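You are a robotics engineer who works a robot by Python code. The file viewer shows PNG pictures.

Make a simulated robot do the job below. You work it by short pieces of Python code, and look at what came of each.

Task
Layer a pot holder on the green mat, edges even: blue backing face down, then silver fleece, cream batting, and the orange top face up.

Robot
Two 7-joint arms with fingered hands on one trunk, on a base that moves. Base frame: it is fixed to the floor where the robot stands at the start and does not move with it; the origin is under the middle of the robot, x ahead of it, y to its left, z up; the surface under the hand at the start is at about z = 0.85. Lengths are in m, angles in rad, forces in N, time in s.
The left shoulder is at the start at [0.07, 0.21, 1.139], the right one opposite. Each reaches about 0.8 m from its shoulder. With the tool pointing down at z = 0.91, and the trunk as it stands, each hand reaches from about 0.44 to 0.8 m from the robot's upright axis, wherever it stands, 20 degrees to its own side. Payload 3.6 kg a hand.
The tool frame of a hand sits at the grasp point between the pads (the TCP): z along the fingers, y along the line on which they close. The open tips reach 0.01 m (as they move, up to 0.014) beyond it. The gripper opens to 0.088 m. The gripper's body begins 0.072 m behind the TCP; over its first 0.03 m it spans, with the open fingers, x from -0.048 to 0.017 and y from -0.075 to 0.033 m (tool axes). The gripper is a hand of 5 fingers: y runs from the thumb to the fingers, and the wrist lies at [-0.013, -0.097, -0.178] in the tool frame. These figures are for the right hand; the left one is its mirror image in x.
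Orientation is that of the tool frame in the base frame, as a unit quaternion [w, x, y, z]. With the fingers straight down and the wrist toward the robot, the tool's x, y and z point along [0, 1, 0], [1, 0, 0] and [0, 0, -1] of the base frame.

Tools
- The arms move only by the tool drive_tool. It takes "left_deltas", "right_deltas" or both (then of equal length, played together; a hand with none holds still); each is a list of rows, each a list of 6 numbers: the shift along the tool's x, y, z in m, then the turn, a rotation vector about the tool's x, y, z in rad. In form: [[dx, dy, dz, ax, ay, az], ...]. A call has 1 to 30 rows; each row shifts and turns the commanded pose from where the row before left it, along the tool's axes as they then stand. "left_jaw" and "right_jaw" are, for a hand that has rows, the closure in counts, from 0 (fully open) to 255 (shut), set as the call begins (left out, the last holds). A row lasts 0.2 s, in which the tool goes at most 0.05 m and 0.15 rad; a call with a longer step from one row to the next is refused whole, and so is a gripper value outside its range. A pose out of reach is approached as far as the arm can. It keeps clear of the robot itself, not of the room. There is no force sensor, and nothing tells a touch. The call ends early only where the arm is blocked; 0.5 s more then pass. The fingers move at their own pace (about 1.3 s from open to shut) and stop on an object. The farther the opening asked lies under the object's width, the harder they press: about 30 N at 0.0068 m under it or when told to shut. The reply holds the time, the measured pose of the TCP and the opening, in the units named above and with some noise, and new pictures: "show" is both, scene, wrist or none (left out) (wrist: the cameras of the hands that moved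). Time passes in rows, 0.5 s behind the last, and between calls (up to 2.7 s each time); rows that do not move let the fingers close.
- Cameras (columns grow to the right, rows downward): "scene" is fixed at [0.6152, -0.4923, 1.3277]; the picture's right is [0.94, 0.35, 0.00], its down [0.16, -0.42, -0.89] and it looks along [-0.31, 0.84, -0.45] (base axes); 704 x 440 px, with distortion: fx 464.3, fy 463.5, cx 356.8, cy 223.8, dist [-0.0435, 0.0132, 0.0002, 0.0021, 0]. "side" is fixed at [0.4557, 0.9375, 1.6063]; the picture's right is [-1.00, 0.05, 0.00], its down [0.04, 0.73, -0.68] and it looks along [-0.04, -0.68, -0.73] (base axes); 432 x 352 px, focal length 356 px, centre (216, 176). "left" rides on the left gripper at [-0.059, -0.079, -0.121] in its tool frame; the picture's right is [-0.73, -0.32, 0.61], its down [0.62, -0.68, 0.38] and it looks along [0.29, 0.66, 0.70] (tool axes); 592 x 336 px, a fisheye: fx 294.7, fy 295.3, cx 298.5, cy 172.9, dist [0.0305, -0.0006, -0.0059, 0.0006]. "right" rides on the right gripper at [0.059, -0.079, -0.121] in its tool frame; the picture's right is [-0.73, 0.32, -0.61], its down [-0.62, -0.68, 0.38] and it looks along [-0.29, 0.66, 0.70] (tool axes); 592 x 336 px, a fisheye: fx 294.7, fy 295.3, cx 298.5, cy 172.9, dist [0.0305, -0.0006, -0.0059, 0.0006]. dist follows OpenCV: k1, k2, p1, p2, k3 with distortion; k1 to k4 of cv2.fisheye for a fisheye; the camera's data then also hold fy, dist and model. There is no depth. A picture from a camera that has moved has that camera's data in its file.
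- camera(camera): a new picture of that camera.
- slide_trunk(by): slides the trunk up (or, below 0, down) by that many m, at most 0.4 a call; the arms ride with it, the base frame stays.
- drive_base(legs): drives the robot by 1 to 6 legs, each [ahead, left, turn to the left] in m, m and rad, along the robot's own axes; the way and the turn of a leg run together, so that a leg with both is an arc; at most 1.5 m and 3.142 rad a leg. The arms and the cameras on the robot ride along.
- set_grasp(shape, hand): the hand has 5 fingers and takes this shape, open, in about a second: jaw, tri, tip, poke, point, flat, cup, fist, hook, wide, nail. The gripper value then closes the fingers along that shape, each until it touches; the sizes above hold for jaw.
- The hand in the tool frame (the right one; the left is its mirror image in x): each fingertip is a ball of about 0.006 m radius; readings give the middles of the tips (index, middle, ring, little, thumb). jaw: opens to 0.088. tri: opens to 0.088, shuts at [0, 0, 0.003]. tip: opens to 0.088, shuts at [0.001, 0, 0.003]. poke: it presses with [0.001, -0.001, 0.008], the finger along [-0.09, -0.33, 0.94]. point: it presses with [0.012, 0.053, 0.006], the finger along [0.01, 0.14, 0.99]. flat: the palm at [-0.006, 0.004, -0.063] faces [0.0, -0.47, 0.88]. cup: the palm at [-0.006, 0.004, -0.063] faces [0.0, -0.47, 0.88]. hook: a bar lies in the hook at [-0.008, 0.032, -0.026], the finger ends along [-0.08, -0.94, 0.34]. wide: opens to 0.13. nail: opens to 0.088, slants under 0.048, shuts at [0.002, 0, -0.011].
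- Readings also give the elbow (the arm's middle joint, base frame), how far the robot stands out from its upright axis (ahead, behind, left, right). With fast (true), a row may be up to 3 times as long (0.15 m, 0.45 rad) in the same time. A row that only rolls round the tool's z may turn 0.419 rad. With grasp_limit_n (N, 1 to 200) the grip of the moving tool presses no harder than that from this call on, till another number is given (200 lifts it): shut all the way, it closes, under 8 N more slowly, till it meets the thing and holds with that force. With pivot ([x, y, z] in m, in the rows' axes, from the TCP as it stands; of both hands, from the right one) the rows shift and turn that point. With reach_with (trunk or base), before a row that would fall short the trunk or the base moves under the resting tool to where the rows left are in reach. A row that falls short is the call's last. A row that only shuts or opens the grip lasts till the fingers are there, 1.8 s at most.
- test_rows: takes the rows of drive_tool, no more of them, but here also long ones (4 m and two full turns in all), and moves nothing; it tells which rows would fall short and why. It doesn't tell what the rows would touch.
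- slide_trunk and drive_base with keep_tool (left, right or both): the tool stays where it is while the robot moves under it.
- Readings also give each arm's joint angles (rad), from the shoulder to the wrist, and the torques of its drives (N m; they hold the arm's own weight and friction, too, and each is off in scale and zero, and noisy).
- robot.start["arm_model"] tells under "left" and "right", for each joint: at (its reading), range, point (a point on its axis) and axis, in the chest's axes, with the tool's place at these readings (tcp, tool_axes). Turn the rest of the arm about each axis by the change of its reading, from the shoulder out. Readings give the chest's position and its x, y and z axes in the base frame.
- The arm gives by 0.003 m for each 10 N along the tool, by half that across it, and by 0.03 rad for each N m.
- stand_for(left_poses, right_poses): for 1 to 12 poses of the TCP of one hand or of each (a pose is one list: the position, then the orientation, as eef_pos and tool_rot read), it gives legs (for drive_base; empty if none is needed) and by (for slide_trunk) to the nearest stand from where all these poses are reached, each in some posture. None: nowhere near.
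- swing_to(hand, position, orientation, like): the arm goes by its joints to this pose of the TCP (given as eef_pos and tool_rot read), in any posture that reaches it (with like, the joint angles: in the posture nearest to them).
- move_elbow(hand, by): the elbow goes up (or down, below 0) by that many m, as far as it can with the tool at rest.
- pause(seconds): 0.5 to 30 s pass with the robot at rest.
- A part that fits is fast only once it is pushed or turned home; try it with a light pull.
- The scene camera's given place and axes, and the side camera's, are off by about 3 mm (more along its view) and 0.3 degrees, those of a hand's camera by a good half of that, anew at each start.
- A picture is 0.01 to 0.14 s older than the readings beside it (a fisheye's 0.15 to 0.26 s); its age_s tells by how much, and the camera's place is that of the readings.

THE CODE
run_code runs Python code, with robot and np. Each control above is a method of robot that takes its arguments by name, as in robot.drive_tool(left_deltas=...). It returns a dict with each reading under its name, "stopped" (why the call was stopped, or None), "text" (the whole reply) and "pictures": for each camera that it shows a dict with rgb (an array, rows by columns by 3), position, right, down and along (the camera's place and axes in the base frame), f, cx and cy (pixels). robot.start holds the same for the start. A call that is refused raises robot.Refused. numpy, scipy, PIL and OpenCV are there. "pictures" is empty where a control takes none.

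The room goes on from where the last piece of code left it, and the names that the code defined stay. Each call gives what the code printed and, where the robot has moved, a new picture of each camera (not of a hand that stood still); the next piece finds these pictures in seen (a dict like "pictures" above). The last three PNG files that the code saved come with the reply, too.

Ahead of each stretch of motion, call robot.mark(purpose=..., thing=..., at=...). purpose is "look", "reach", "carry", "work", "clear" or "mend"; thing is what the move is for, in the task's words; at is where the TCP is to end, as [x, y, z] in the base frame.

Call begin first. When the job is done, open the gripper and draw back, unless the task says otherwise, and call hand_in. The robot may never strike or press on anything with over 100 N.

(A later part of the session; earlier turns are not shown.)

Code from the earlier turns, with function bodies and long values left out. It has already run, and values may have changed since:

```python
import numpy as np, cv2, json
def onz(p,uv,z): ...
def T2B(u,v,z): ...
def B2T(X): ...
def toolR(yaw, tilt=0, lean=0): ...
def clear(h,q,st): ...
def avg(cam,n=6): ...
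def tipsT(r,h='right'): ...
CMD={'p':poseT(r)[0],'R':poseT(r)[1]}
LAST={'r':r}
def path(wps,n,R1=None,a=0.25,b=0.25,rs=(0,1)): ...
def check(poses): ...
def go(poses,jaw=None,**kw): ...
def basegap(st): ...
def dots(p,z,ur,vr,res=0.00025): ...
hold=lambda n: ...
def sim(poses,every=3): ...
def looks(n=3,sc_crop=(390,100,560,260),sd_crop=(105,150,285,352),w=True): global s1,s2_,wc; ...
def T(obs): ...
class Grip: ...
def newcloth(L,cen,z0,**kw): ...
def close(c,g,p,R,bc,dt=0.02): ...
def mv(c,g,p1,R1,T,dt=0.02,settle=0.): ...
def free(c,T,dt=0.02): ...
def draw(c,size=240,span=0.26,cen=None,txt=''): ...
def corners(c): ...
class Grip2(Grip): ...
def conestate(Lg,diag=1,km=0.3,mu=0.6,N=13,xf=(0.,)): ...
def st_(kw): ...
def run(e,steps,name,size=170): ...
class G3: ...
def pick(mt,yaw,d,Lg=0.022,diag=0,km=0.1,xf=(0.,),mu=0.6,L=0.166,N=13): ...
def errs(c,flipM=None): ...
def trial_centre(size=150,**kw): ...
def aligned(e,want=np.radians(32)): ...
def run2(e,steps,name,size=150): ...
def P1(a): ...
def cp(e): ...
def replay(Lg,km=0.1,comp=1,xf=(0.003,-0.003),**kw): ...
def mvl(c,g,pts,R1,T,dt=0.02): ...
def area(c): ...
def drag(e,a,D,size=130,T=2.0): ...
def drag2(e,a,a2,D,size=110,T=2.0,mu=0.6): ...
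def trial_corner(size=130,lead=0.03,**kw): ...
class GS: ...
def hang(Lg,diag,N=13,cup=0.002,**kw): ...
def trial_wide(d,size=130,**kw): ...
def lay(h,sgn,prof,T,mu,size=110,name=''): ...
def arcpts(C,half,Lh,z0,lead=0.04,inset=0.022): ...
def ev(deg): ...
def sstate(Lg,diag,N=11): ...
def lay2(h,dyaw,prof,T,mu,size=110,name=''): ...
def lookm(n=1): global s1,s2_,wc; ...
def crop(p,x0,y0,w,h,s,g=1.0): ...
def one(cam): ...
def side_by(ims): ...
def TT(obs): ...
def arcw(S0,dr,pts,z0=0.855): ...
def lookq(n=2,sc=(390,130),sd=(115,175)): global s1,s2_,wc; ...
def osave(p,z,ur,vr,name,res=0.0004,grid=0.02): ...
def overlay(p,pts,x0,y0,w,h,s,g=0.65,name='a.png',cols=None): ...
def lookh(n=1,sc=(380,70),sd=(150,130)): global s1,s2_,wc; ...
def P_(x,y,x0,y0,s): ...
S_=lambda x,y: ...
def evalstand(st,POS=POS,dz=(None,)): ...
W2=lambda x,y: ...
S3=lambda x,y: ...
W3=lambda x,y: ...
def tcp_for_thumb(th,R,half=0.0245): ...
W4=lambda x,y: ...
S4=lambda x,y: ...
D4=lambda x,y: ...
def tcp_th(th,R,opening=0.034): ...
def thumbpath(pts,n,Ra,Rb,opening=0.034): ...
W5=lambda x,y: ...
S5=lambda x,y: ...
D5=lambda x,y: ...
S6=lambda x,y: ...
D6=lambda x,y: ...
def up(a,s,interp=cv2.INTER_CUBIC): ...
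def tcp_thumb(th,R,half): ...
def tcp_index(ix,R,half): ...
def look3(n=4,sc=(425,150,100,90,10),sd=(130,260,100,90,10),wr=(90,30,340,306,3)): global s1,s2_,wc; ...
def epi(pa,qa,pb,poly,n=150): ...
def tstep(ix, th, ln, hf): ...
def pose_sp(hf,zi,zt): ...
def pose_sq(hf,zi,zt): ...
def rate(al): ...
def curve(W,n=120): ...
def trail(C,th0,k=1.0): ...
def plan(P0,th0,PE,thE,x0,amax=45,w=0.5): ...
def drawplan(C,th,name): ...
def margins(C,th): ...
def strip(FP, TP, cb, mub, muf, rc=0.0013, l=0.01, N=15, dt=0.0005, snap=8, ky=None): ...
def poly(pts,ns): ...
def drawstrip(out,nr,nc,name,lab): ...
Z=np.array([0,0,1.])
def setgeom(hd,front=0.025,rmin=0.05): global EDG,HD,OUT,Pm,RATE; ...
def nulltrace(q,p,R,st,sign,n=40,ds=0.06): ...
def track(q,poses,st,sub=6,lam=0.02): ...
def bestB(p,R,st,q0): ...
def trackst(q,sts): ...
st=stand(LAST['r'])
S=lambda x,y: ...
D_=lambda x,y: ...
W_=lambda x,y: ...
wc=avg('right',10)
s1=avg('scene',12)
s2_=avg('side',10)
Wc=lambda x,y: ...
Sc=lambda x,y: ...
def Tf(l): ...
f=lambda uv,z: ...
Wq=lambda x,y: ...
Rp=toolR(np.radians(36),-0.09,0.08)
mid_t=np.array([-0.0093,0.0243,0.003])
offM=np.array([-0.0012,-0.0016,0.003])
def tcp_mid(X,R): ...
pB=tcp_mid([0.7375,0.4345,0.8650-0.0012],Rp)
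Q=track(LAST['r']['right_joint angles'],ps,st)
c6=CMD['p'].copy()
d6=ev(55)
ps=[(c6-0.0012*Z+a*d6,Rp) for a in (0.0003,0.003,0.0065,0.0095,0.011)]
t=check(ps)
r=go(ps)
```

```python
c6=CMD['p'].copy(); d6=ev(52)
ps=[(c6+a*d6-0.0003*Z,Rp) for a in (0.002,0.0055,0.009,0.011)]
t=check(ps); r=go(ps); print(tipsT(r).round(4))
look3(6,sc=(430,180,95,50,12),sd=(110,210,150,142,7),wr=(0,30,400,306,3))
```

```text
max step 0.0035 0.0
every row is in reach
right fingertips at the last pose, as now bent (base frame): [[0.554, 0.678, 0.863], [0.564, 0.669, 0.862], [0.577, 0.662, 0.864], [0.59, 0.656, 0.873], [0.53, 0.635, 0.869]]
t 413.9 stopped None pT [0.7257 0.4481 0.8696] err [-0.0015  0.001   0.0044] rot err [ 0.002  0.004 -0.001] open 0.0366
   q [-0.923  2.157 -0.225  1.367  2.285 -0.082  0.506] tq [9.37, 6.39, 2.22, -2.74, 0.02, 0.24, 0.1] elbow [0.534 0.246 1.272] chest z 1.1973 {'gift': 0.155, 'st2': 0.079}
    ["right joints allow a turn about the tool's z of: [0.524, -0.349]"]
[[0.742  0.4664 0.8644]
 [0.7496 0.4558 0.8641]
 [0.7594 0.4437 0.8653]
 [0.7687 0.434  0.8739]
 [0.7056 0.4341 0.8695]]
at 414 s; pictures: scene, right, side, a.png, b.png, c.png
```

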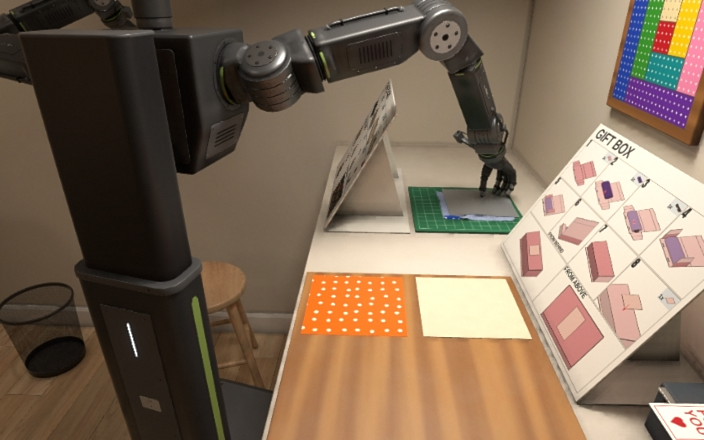

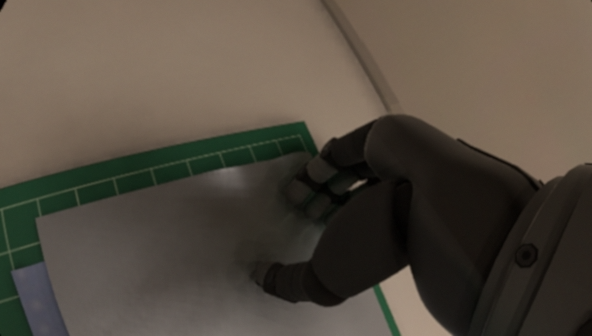

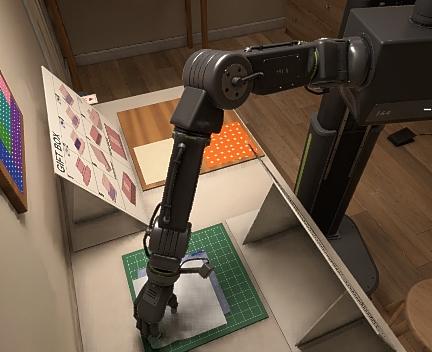

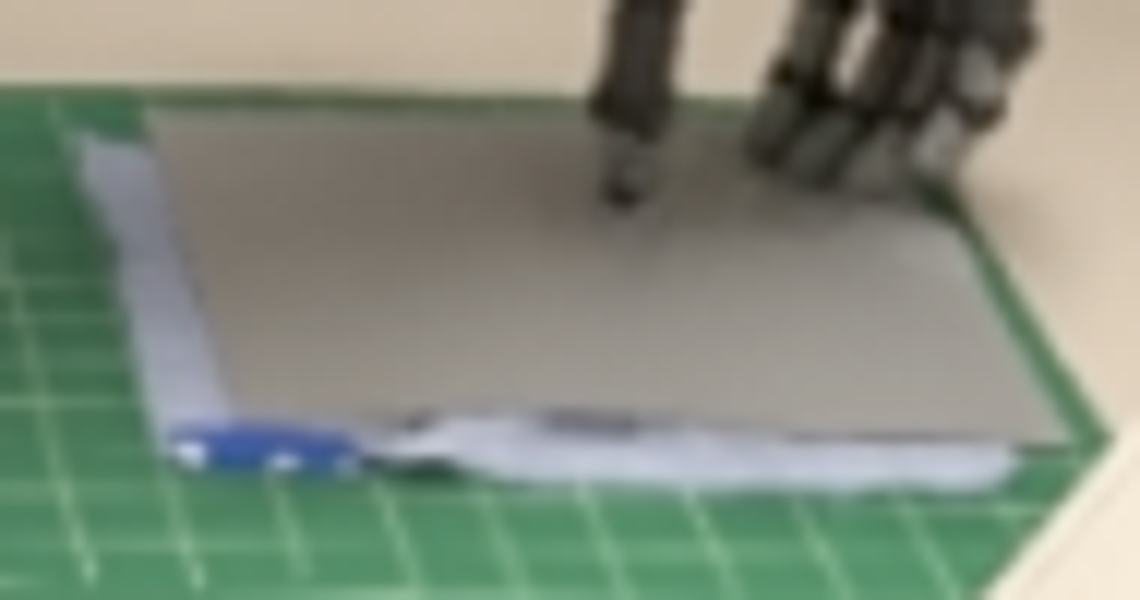

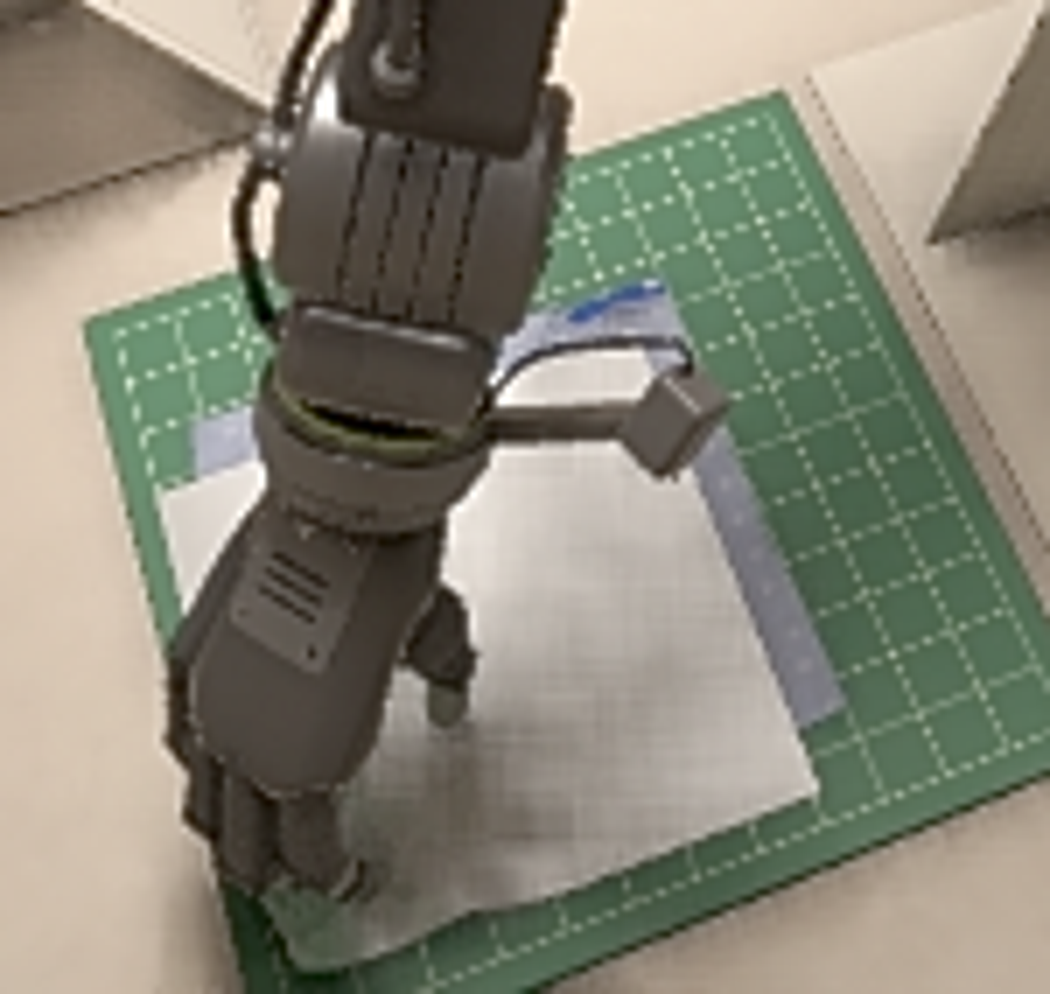

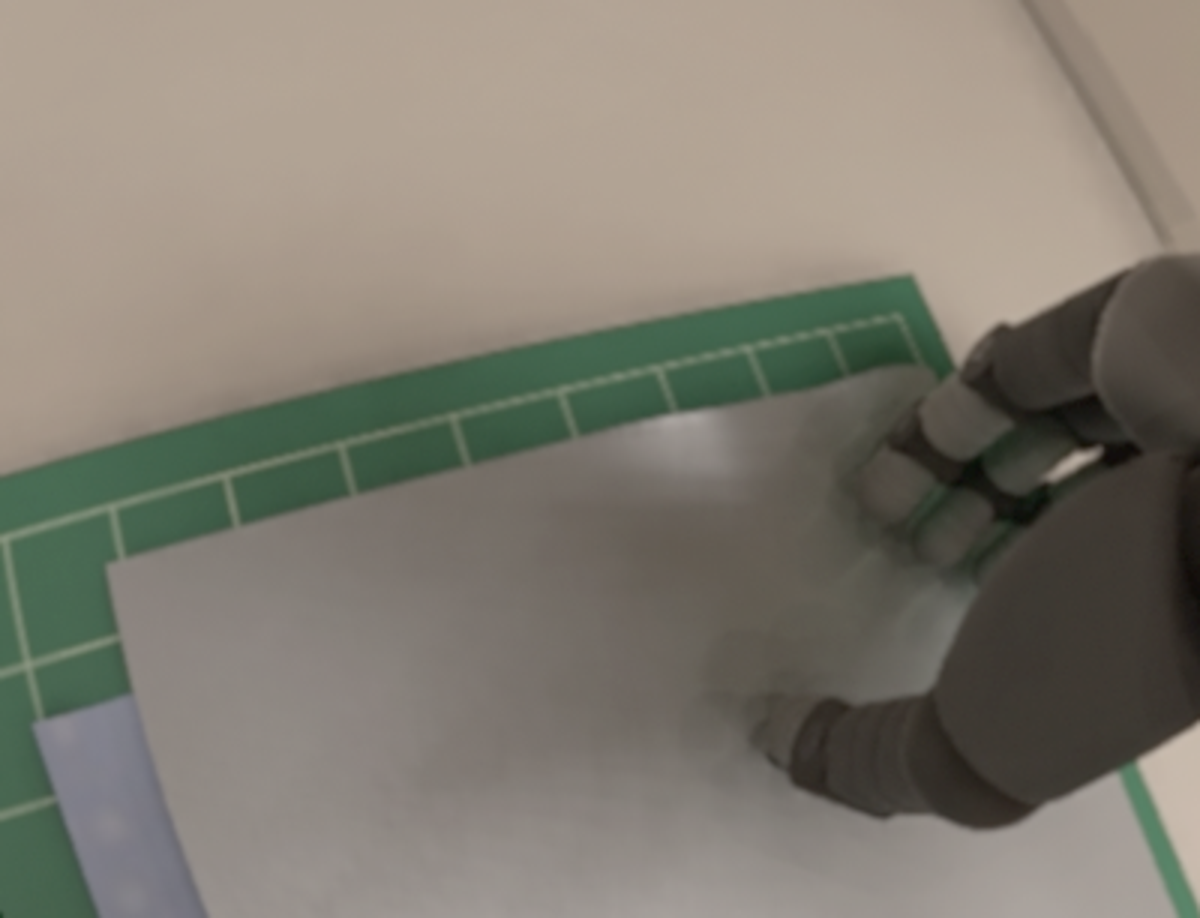

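```python
Rf=toolR(np.radians(86),-0.12,0.06)
pF=tcp_mid([0.612,0.334,0.884],Rf); print(pF)
robot.mark(purpose='mend',thing='blue backing corner',at=T2B(*pF).round(3).tolist())
c7=CMD['p'].copy()
ps=path([c7+0.008*Z,c7+[-0.008,-0.008,0.026],[0.66,0.365,0.90],pF],16,Rf,a=0.35,b=0.3,rs=(0.1,0.95))
t=check(ps); Q=track(LAST['r']['right_joint angles'],ps,st); print(Q[-1].round(2),min(float(clear('right',q_,st)['st2']) for q_ in Q),np.array(Q)[:,4].max().round(2))
if 'every row' in t['text']:
    r=go(ps); print(tipsT(r).round(4),r['right_fingertips'])
    look3(6,sc=(425,170,100,70,10),sd=(110,210,150,142,7),wr=(140,100,240,216,4))
```

```text
[0.6025 0.3126 0.8874]
max step 0.019 0.095
every row is in reach
right fingertips at the last pose, as now bent (base frame): [[0.458, 0.509, 0.885], [0.472, 0.513, 0.884], [0.485, 0.517, 0.886], [0.498, 0.523, 0.895], [0.476, 0.463, 0.892]]
[ 0.58  1.98 -1.35  1.88  2.36 -0.36 -0.82] 0.078 2.36
t 417.5 stopped None pT [0.6011 0.3121 0.8916] err [-0.0014 -0.0005  0.0042] rot err [-0.001  0.006 -0.003] open 0.037
   q [ 0.578  1.979 -1.353  1.887  2.354 -0.356 -0.813] tq [1.95, 10.44, 4.94, -0.94, 0.09, 0.22, 0.12] elbow [0.514 0.049 1.279] chest z 1.1965 {'gift': 0.115, 'st2': 0.078}
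    ["right joints allow a turn about the tool's z of: [0.873, -1.222]"]
[[0.5976 0.3361 0.8857]
 [0.6106 0.3352 0.8856]
 [0.6261 0.3351 0.8871]
 [0.6394 0.3362 0.8959]
 [0.599  0.2876 0.8921]] [[0.0049, 0.0243, 0.0034], [-0.0081, 0.0243, 0.0026], [-0.0235, 0.025, 0.0], [-0.036, 0.026, -0.0098], [0.0003, -0.0244, 0.0024]]
at 417 s; pictures: scene, right, side, a.png, b.png, c.png
```

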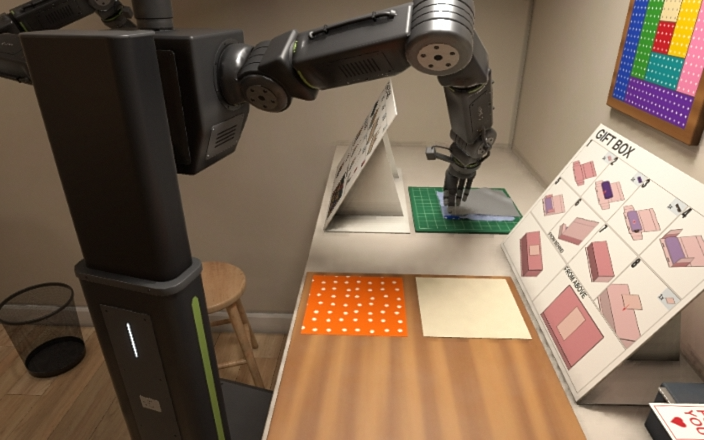

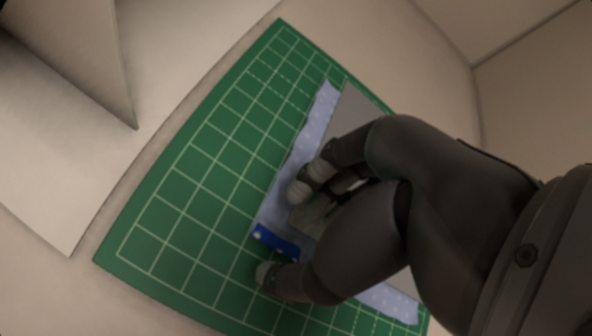

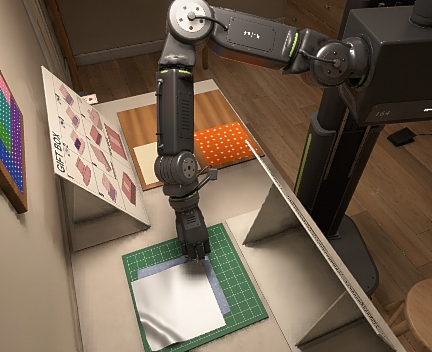

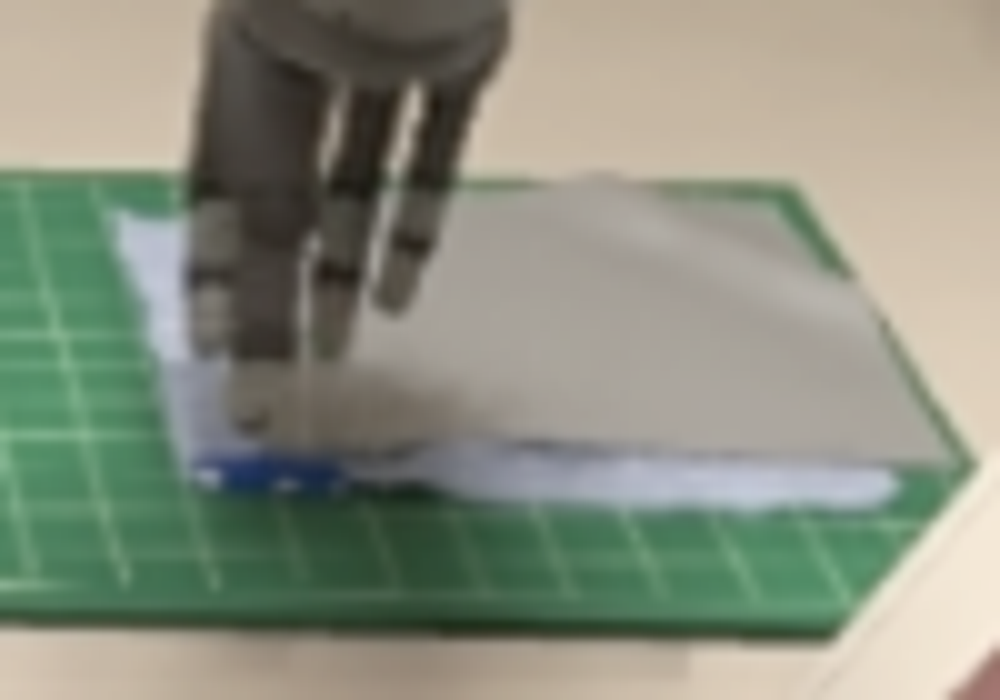

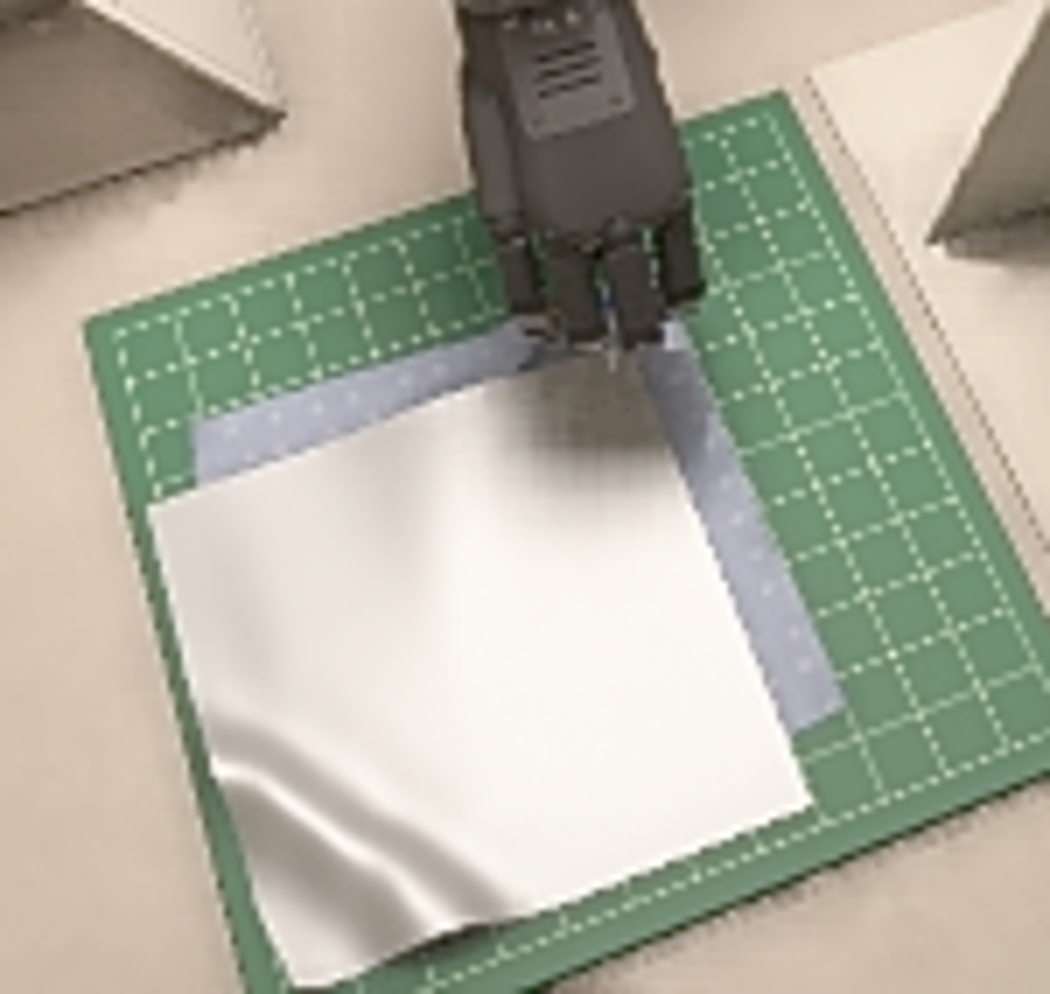

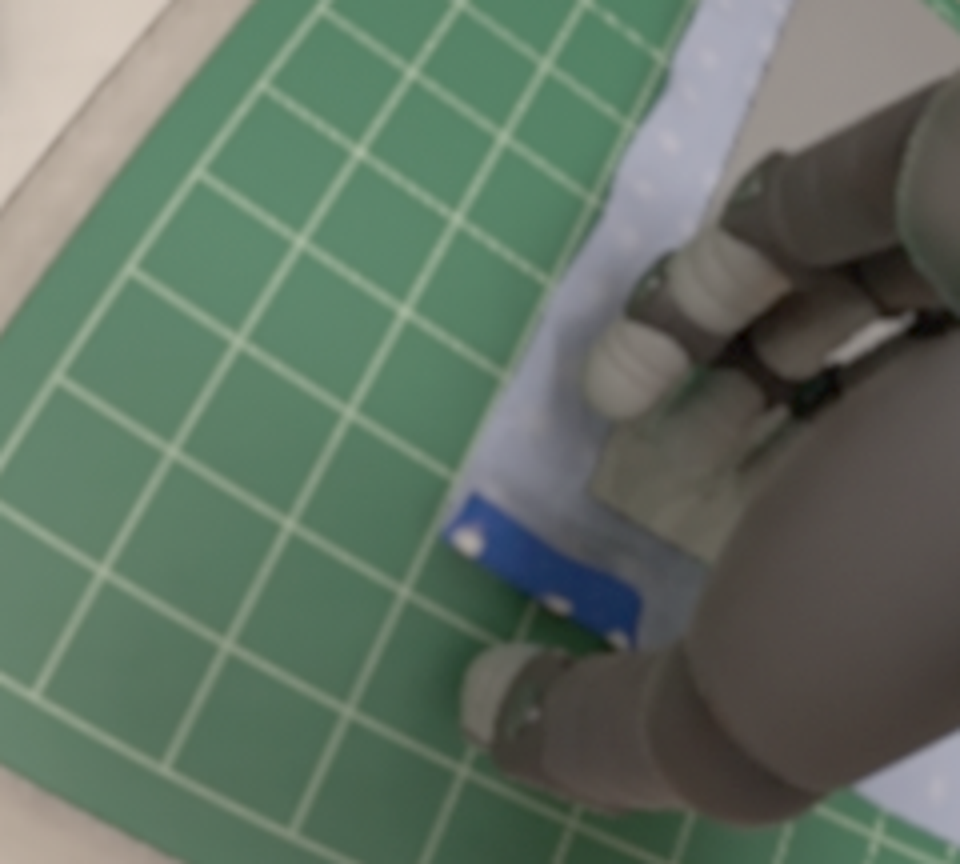

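```python
s1=avg('scene',14); wc=avg('right',8)
crop(s1,438,208,30,16,40,0.75).save('a.png'); crop(wc,240,210,75,65,14,0.6).save('b.png')
osave(wc,0.856,(0.575,0.655),(0.285,0.365),'c.png',res=0.0001,grid=0.01)
```

```text
at 417 s; pictures: a.png, b.png, c.png
```

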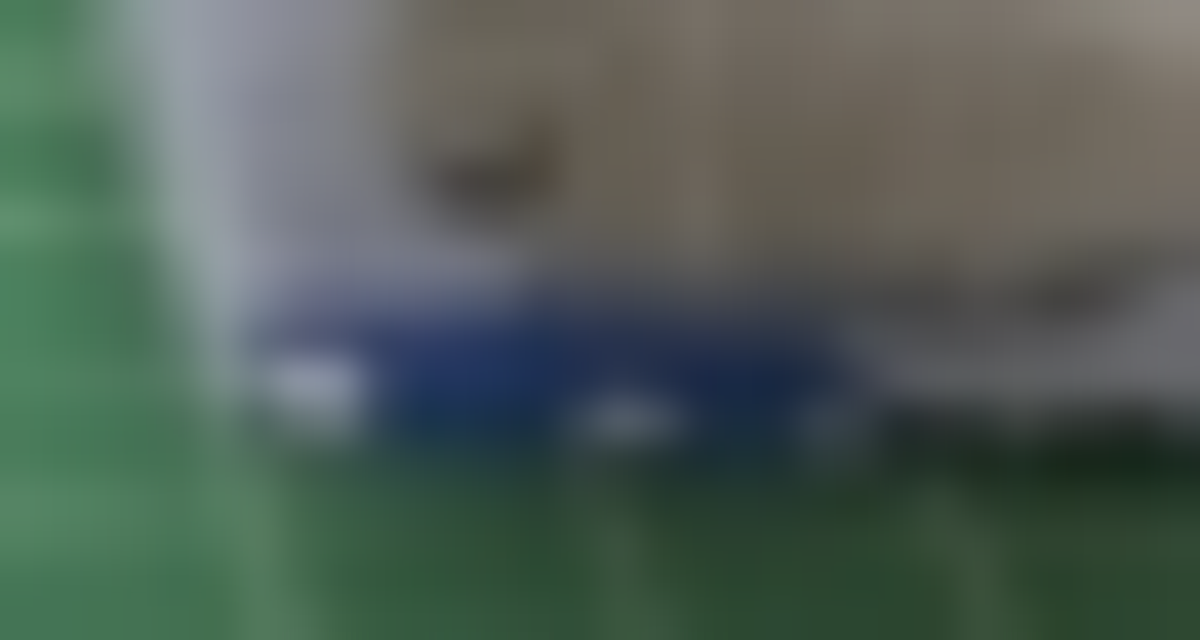

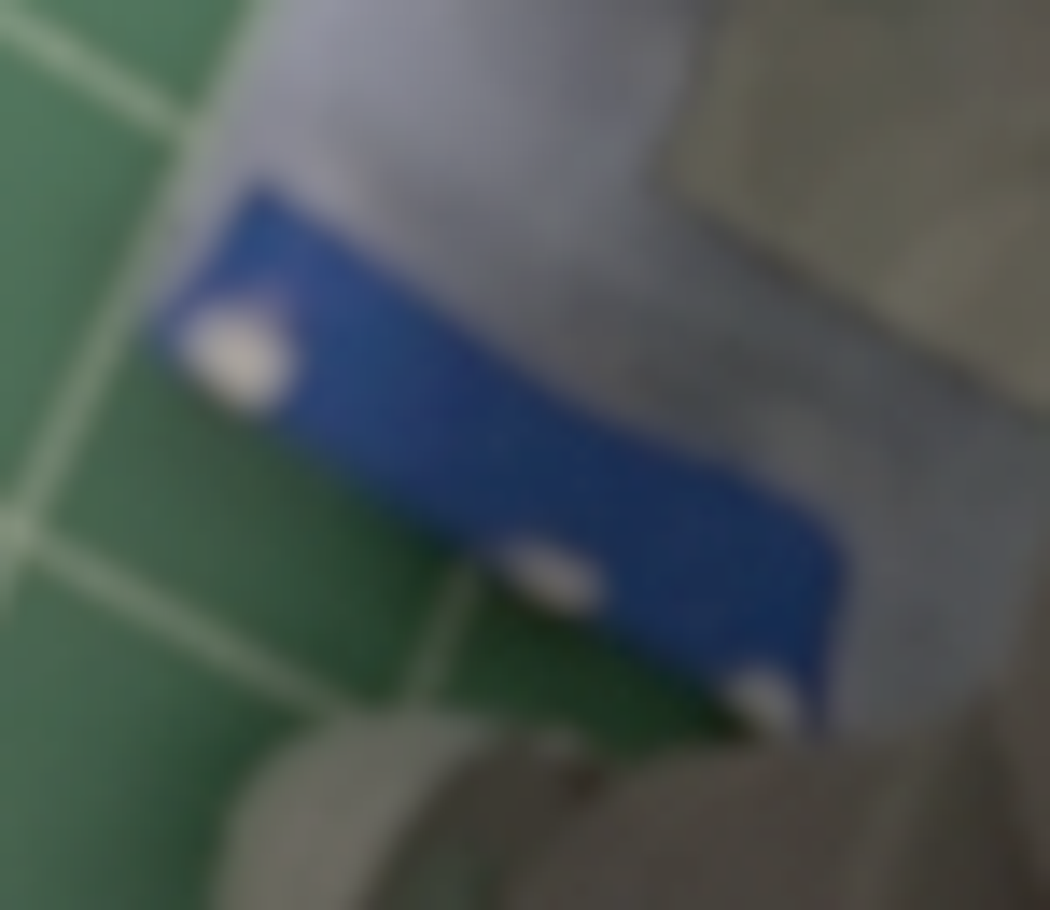

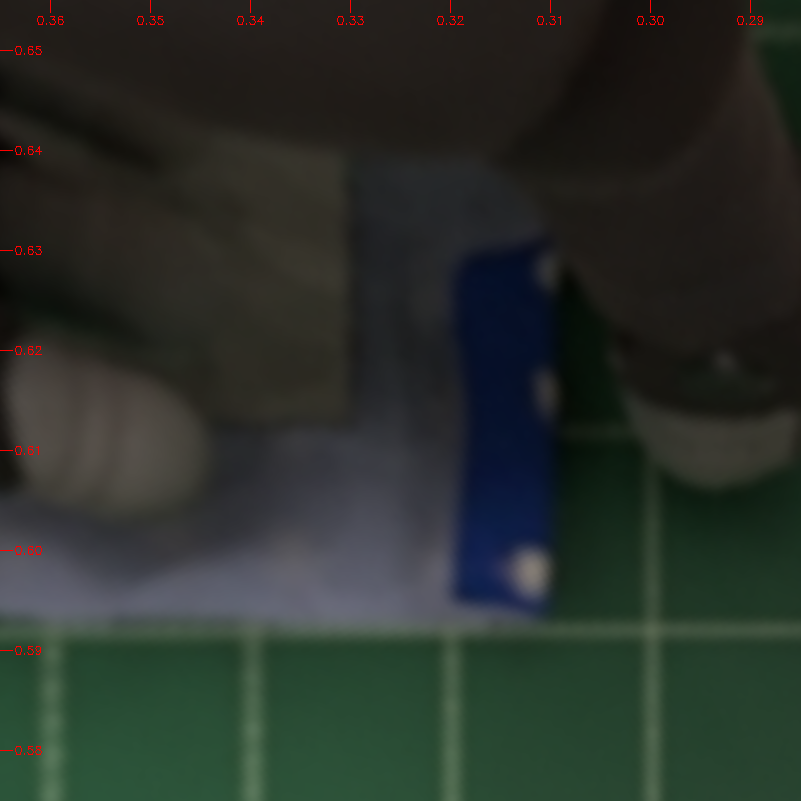

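```python
Wc=lambda x,y:(wc,P_(x,y,240,210,14)); Sc=lambda x,y:(s1,P_(x,y,438,208,40))
print('grid',Tf([Wc(20,532),Sc(250,500)]))
print('fold near',Tf([Wc(145,330),Sc(240,425)]),'fold mid',Tf([Wc(530,605),Sc(630,450)]))
print('edge near',Tf([Wc(258,178),Sc(275,305)]),'edge mid',Tf([Wc(620,425),Sc(620,310)]),'edge far',Tf([Wc(835,530),Sc(830,330)]))
print('dot1',Tf([Wc(240,358),Sc(315,385)]))
print('silver D',B2T(onz(*Wc(655,165),0.858)).round(4))
```

```text
grid [0.5926 0.2992 0.8583]
fold near [0.5937 0.3101 0.8579] fold mid [0.6158 0.3083 0.8573]
edge near [0.5953 0.3174 0.8619] edge mid [0.6152 0.3163 0.8622] edge far [0.628  0.3181 0.8601]
dot1 [0.5976 0.3104 0.8603]
silver D [[0.6116 0.3298 0.858 ]]
at 417 s; pictures: none, as the robot has not moved
```

```python
offM=np.array([-0.0014,-0.0005,0.0040]); mid_t=np.array([-0.0081,0.0243,0.0028])
Rf=toolR(np.radians(89),-0.12,0.07)
seq=[(0.3310,0.878),(0.3275,0.870),(0.3260,0.8648),(0.3255,0.8630),(0.3235,0.8630),(0.3212,0.8642),(0.3180,0.8665),(0.3140,0.8675),(0.3100,0.8668),(0.3070,0.8645),(0.3058,0.8620),(0.3052,0.8612)]
ps=[(tcp_mid([0.6095,v_,z_],Rf),Rf) for v_,z_ in seq]
t=check(ps)
r=go(ps); print(tipsT(r).round(4),r['right_fingertips'])
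look3(6,sc=(430,195,50,35,20),sd=(170,230,60,55,16),wr=(220,150,140,126,7))
```

```text
max step 0.0087 0.052
every row is in reach
right fingertips at the last pose, as now bent (base frame): [[0.467, 0.48, 0.861], [0.48, 0.484, 0.86], [0.493, 0.489, 0.862], [0.506, 0.495, 0.871], [0.487, 0.435, 0.868]]
t 420.0 stopped None pT [0.6001 0.2829 0.8691] err [-0.0025  0.0008  0.0057] rot err [-0.002  0.005  0.   ] open 0.0371
   q [ 0.749  1.972 -1.566  1.845  2.456 -0.391 -1.04 ] tq [0.15, 7.85, 2.72, -0.87, 0.05, -0.16, 0.08] elbow [0.512 0.034 1.266] chest z 1.1966 {'gift': 0.089, 'st2': 0.096}
    ["right joints allow a turn about the tool's z of: [1.047, -1.222]"]
[[0.5954 0.3068 0.8632]
 [0.6084 0.3065 0.8631]
 [0.624  0.3071 0.8644]
 [0.6372 0.3089 0.8731]
 [0.5992 0.2584 0.8696]] [[0.0049, 0.0243, 0.0034], [-0.0081, 0.0243, 0.0026], [-0.0235, 0.025, 0.0], [-0.036, 0.026, -0.0098], [0.0003, -0.0244, 0.0024]]
at 420 s; pictures: scene, right, side, a.png, b.png, c.png
```

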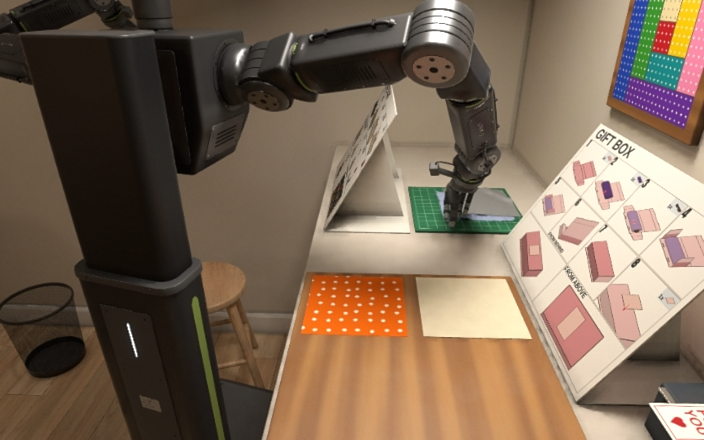

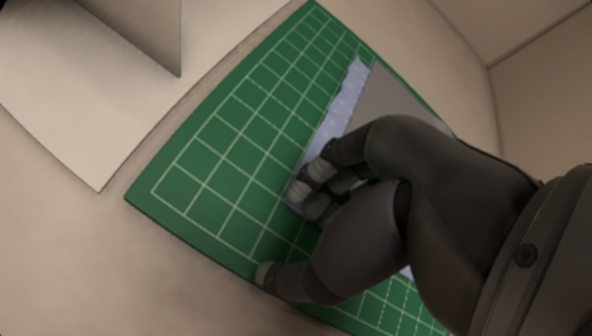

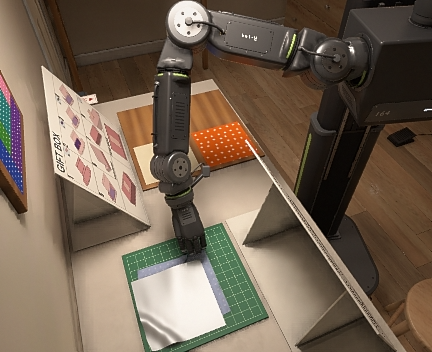

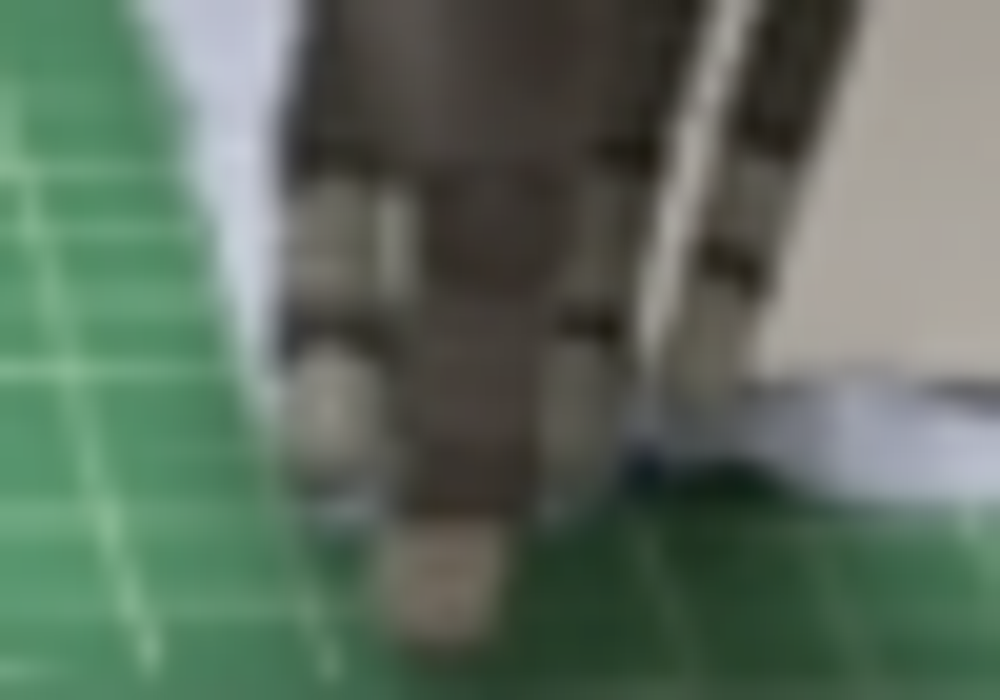

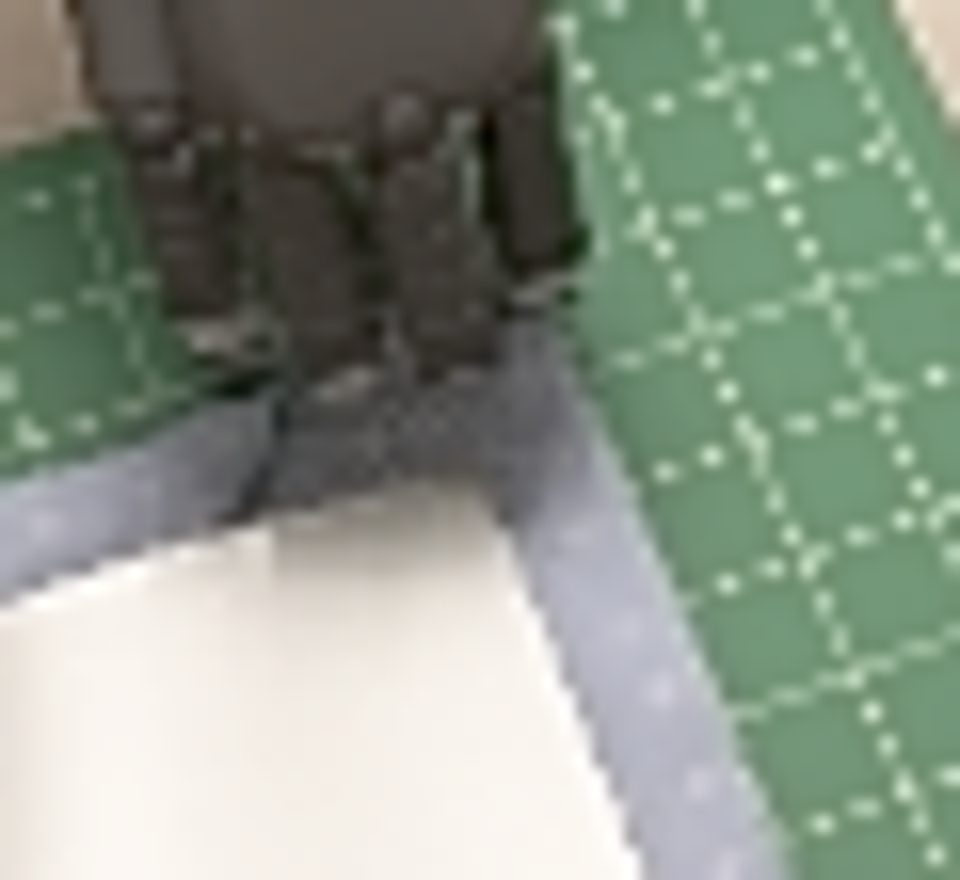

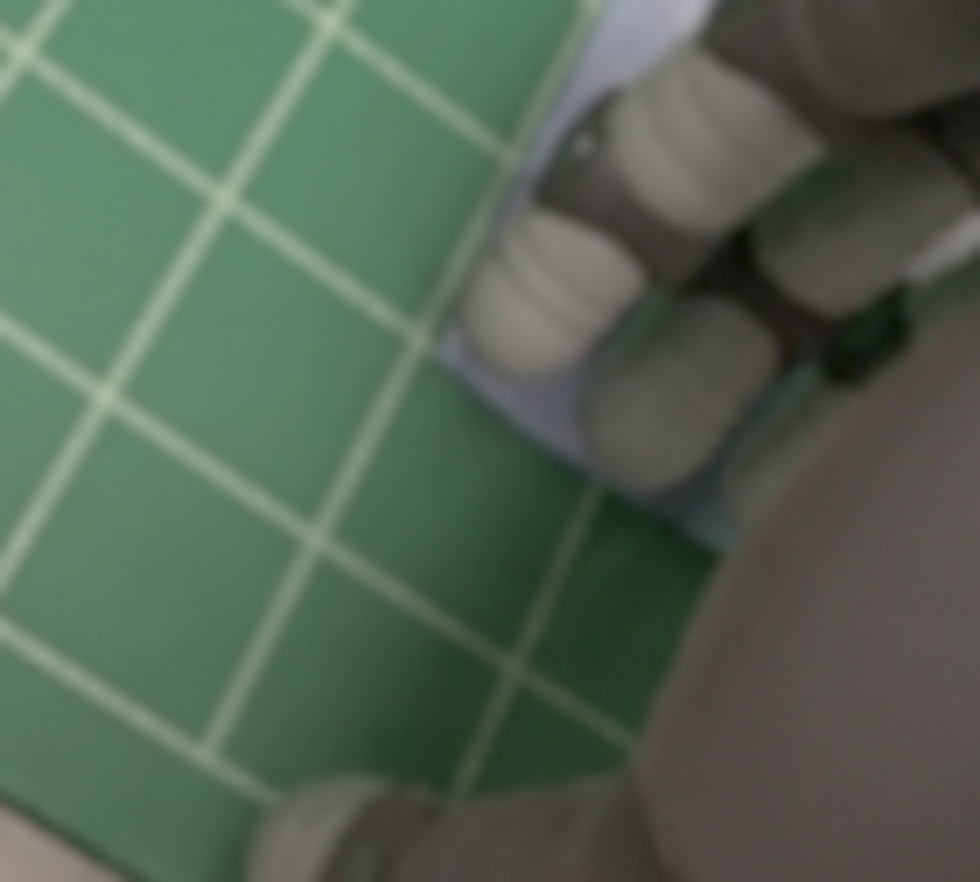

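```python
s2_=avg('side',8)
crop(s2_,110,210,150,142,7,0.7).save('a.png')
osave(s2_,0.858,(0.56,0.80),(0.28,0.52),'b.png',res=0.00025,grid=0.02)
print('sA',f(P_(812,803,110,210,7),0.857),'sC',f(P_(149,510,110,210,7),0.858),'sD',f(P_(490,475,170,230,16),0.858))
```

```text
sA [0.6118 0.494  0.857 ] sC [0.7733 0.3302 0.858 ] sD [0.6089 0.3334 0.858 ]
at 420 s; pictures: a.png, b.png
```

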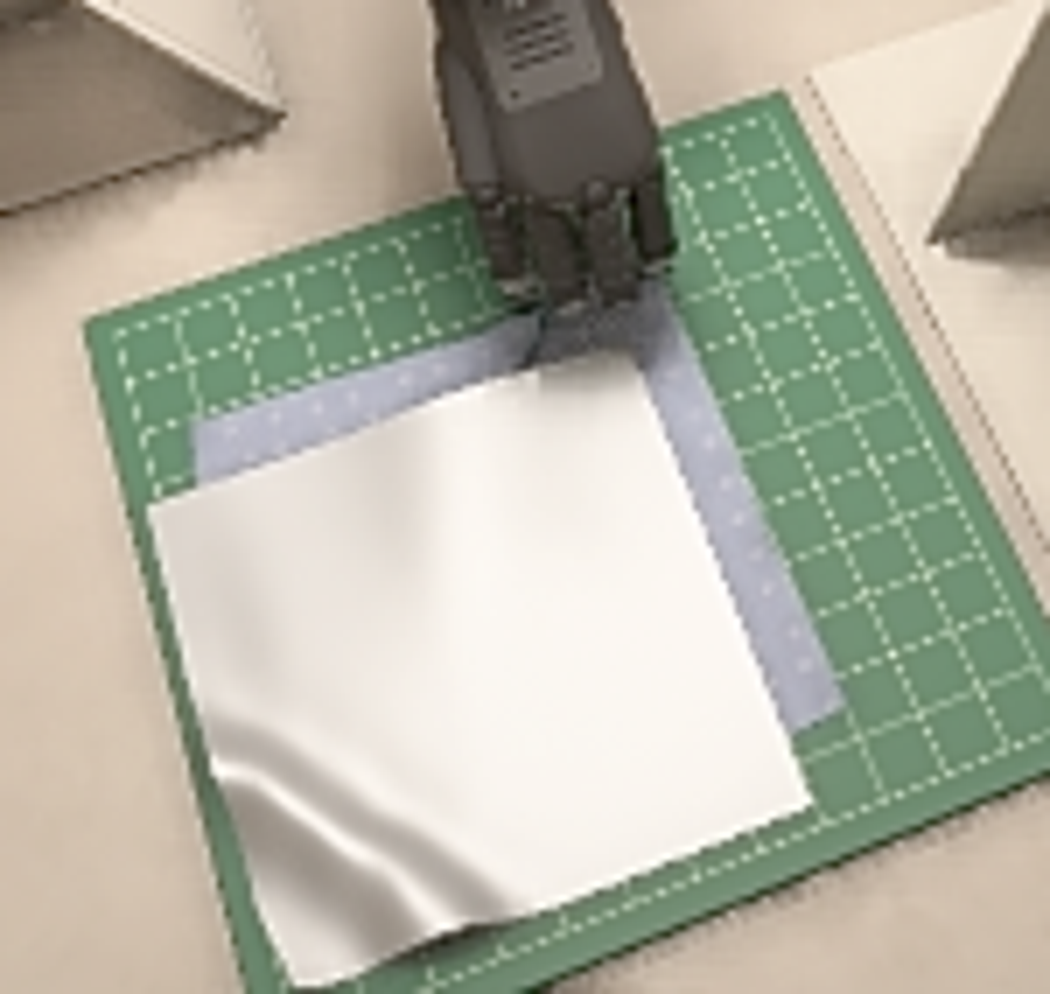

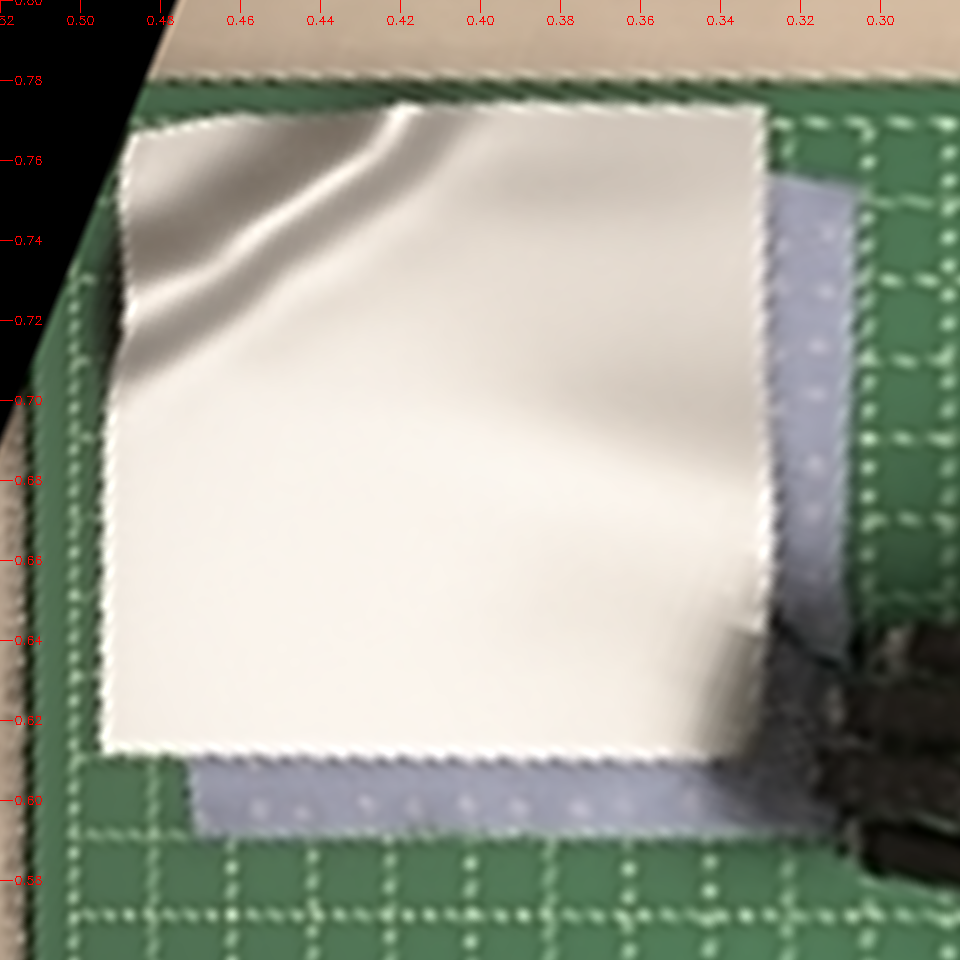

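```python
Rg=toolR(np.radians(72),-0.12,0.03)
gr_t=np.array([-0.002,0.0243,0.003]); offM=np.array([-0.002,0.0,0.004])
def tcp_gr(X,R): return np.array(X)-R@gr_t-offM
g0=tcp_gr([0.6425,0.3585,0.8634],Rg); dpull=np.array([-0.0185,-0.0225,0])
robot.mark(purpose='mend',thing='silver fleece',at=T2B(*(g0+dpull)).round(3).tolist())
c8=CMD['p'].copy()
ps=path([c8+0.007*Z,(c8+g0)/2+0.018*Z,g0+0.009*Z,g0],9,Rg,a=0.3,b=0.4,rs=(0.15,0.85))
ps+=[(g0+a*dpull,Rg) for a in (0.04,0.2,0.4,0.6,0.8,0.95,1.0)]
t=check(ps); Q=track(LAST['r']['right_joint angles'],ps,st); print(Q[-1].round(2),min(float(clear('right',q_,st)['st2']) for q_ in Q))
if 'every row' in t['text']:
    r=go(ps); print(tipsT(r).round(4),r['right_fingertips'])
    look3(6,sc=(425,170,100,70,10),sd=(110,210,150,142,7),wr=(100,20,340,306,3))
```

```text
max step 0.0146 0.072
every row is in reach
right fingertips at the last pose, as now bent (base frame): [[0.477, 0.517, 0.863], [0.491, 0.517, 0.863], [0.505, 0.518, 0.865], [0.518, 0.521, 0.875], [0.483, 0.468, 0.87]]
[ 0.25  1.98 -1.18  1.9   2.25 -0.1  -0.46] 0.068
t 423.6 stopped None pT [0.6149 0.313  0.8694] err [-0.0019 -0.001   0.0041] rot err [0.002 0.007 0.   ] open 0.037
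   q [ 0.267  1.974 -1.196  1.895  2.21  -0.108 -0.424] tq [2.89, 11.46, 2.88, -0.91, 0.06, -0.06, 0.05] elbow [0.525 0.079 1.29 ] chest z 1.1965 {'gift': 0.101, 'st2': 0.069}
    ["right joints allow a turn about the tool's z of: [0.0, 0.0]"]
[[0.6175 0.3371 0.8633]
 [0.6299 0.3331 0.8636]
 [0.6449 0.3292 0.8655]
 [0.6578 0.3273 0.8746]
 [0.607  0.2898 0.87  ]] [[0.0049, 0.0243, 0.0034], [-0.0081, 0.0243, 0.0026], [-0.0235, 0.025, 0.0], [-0.036, 0.026, -0.0098], [0.0003, -0.0244, 0.0024]]
at 424 s; pictures: scene, right, side, a.png, b.png, c.png
```

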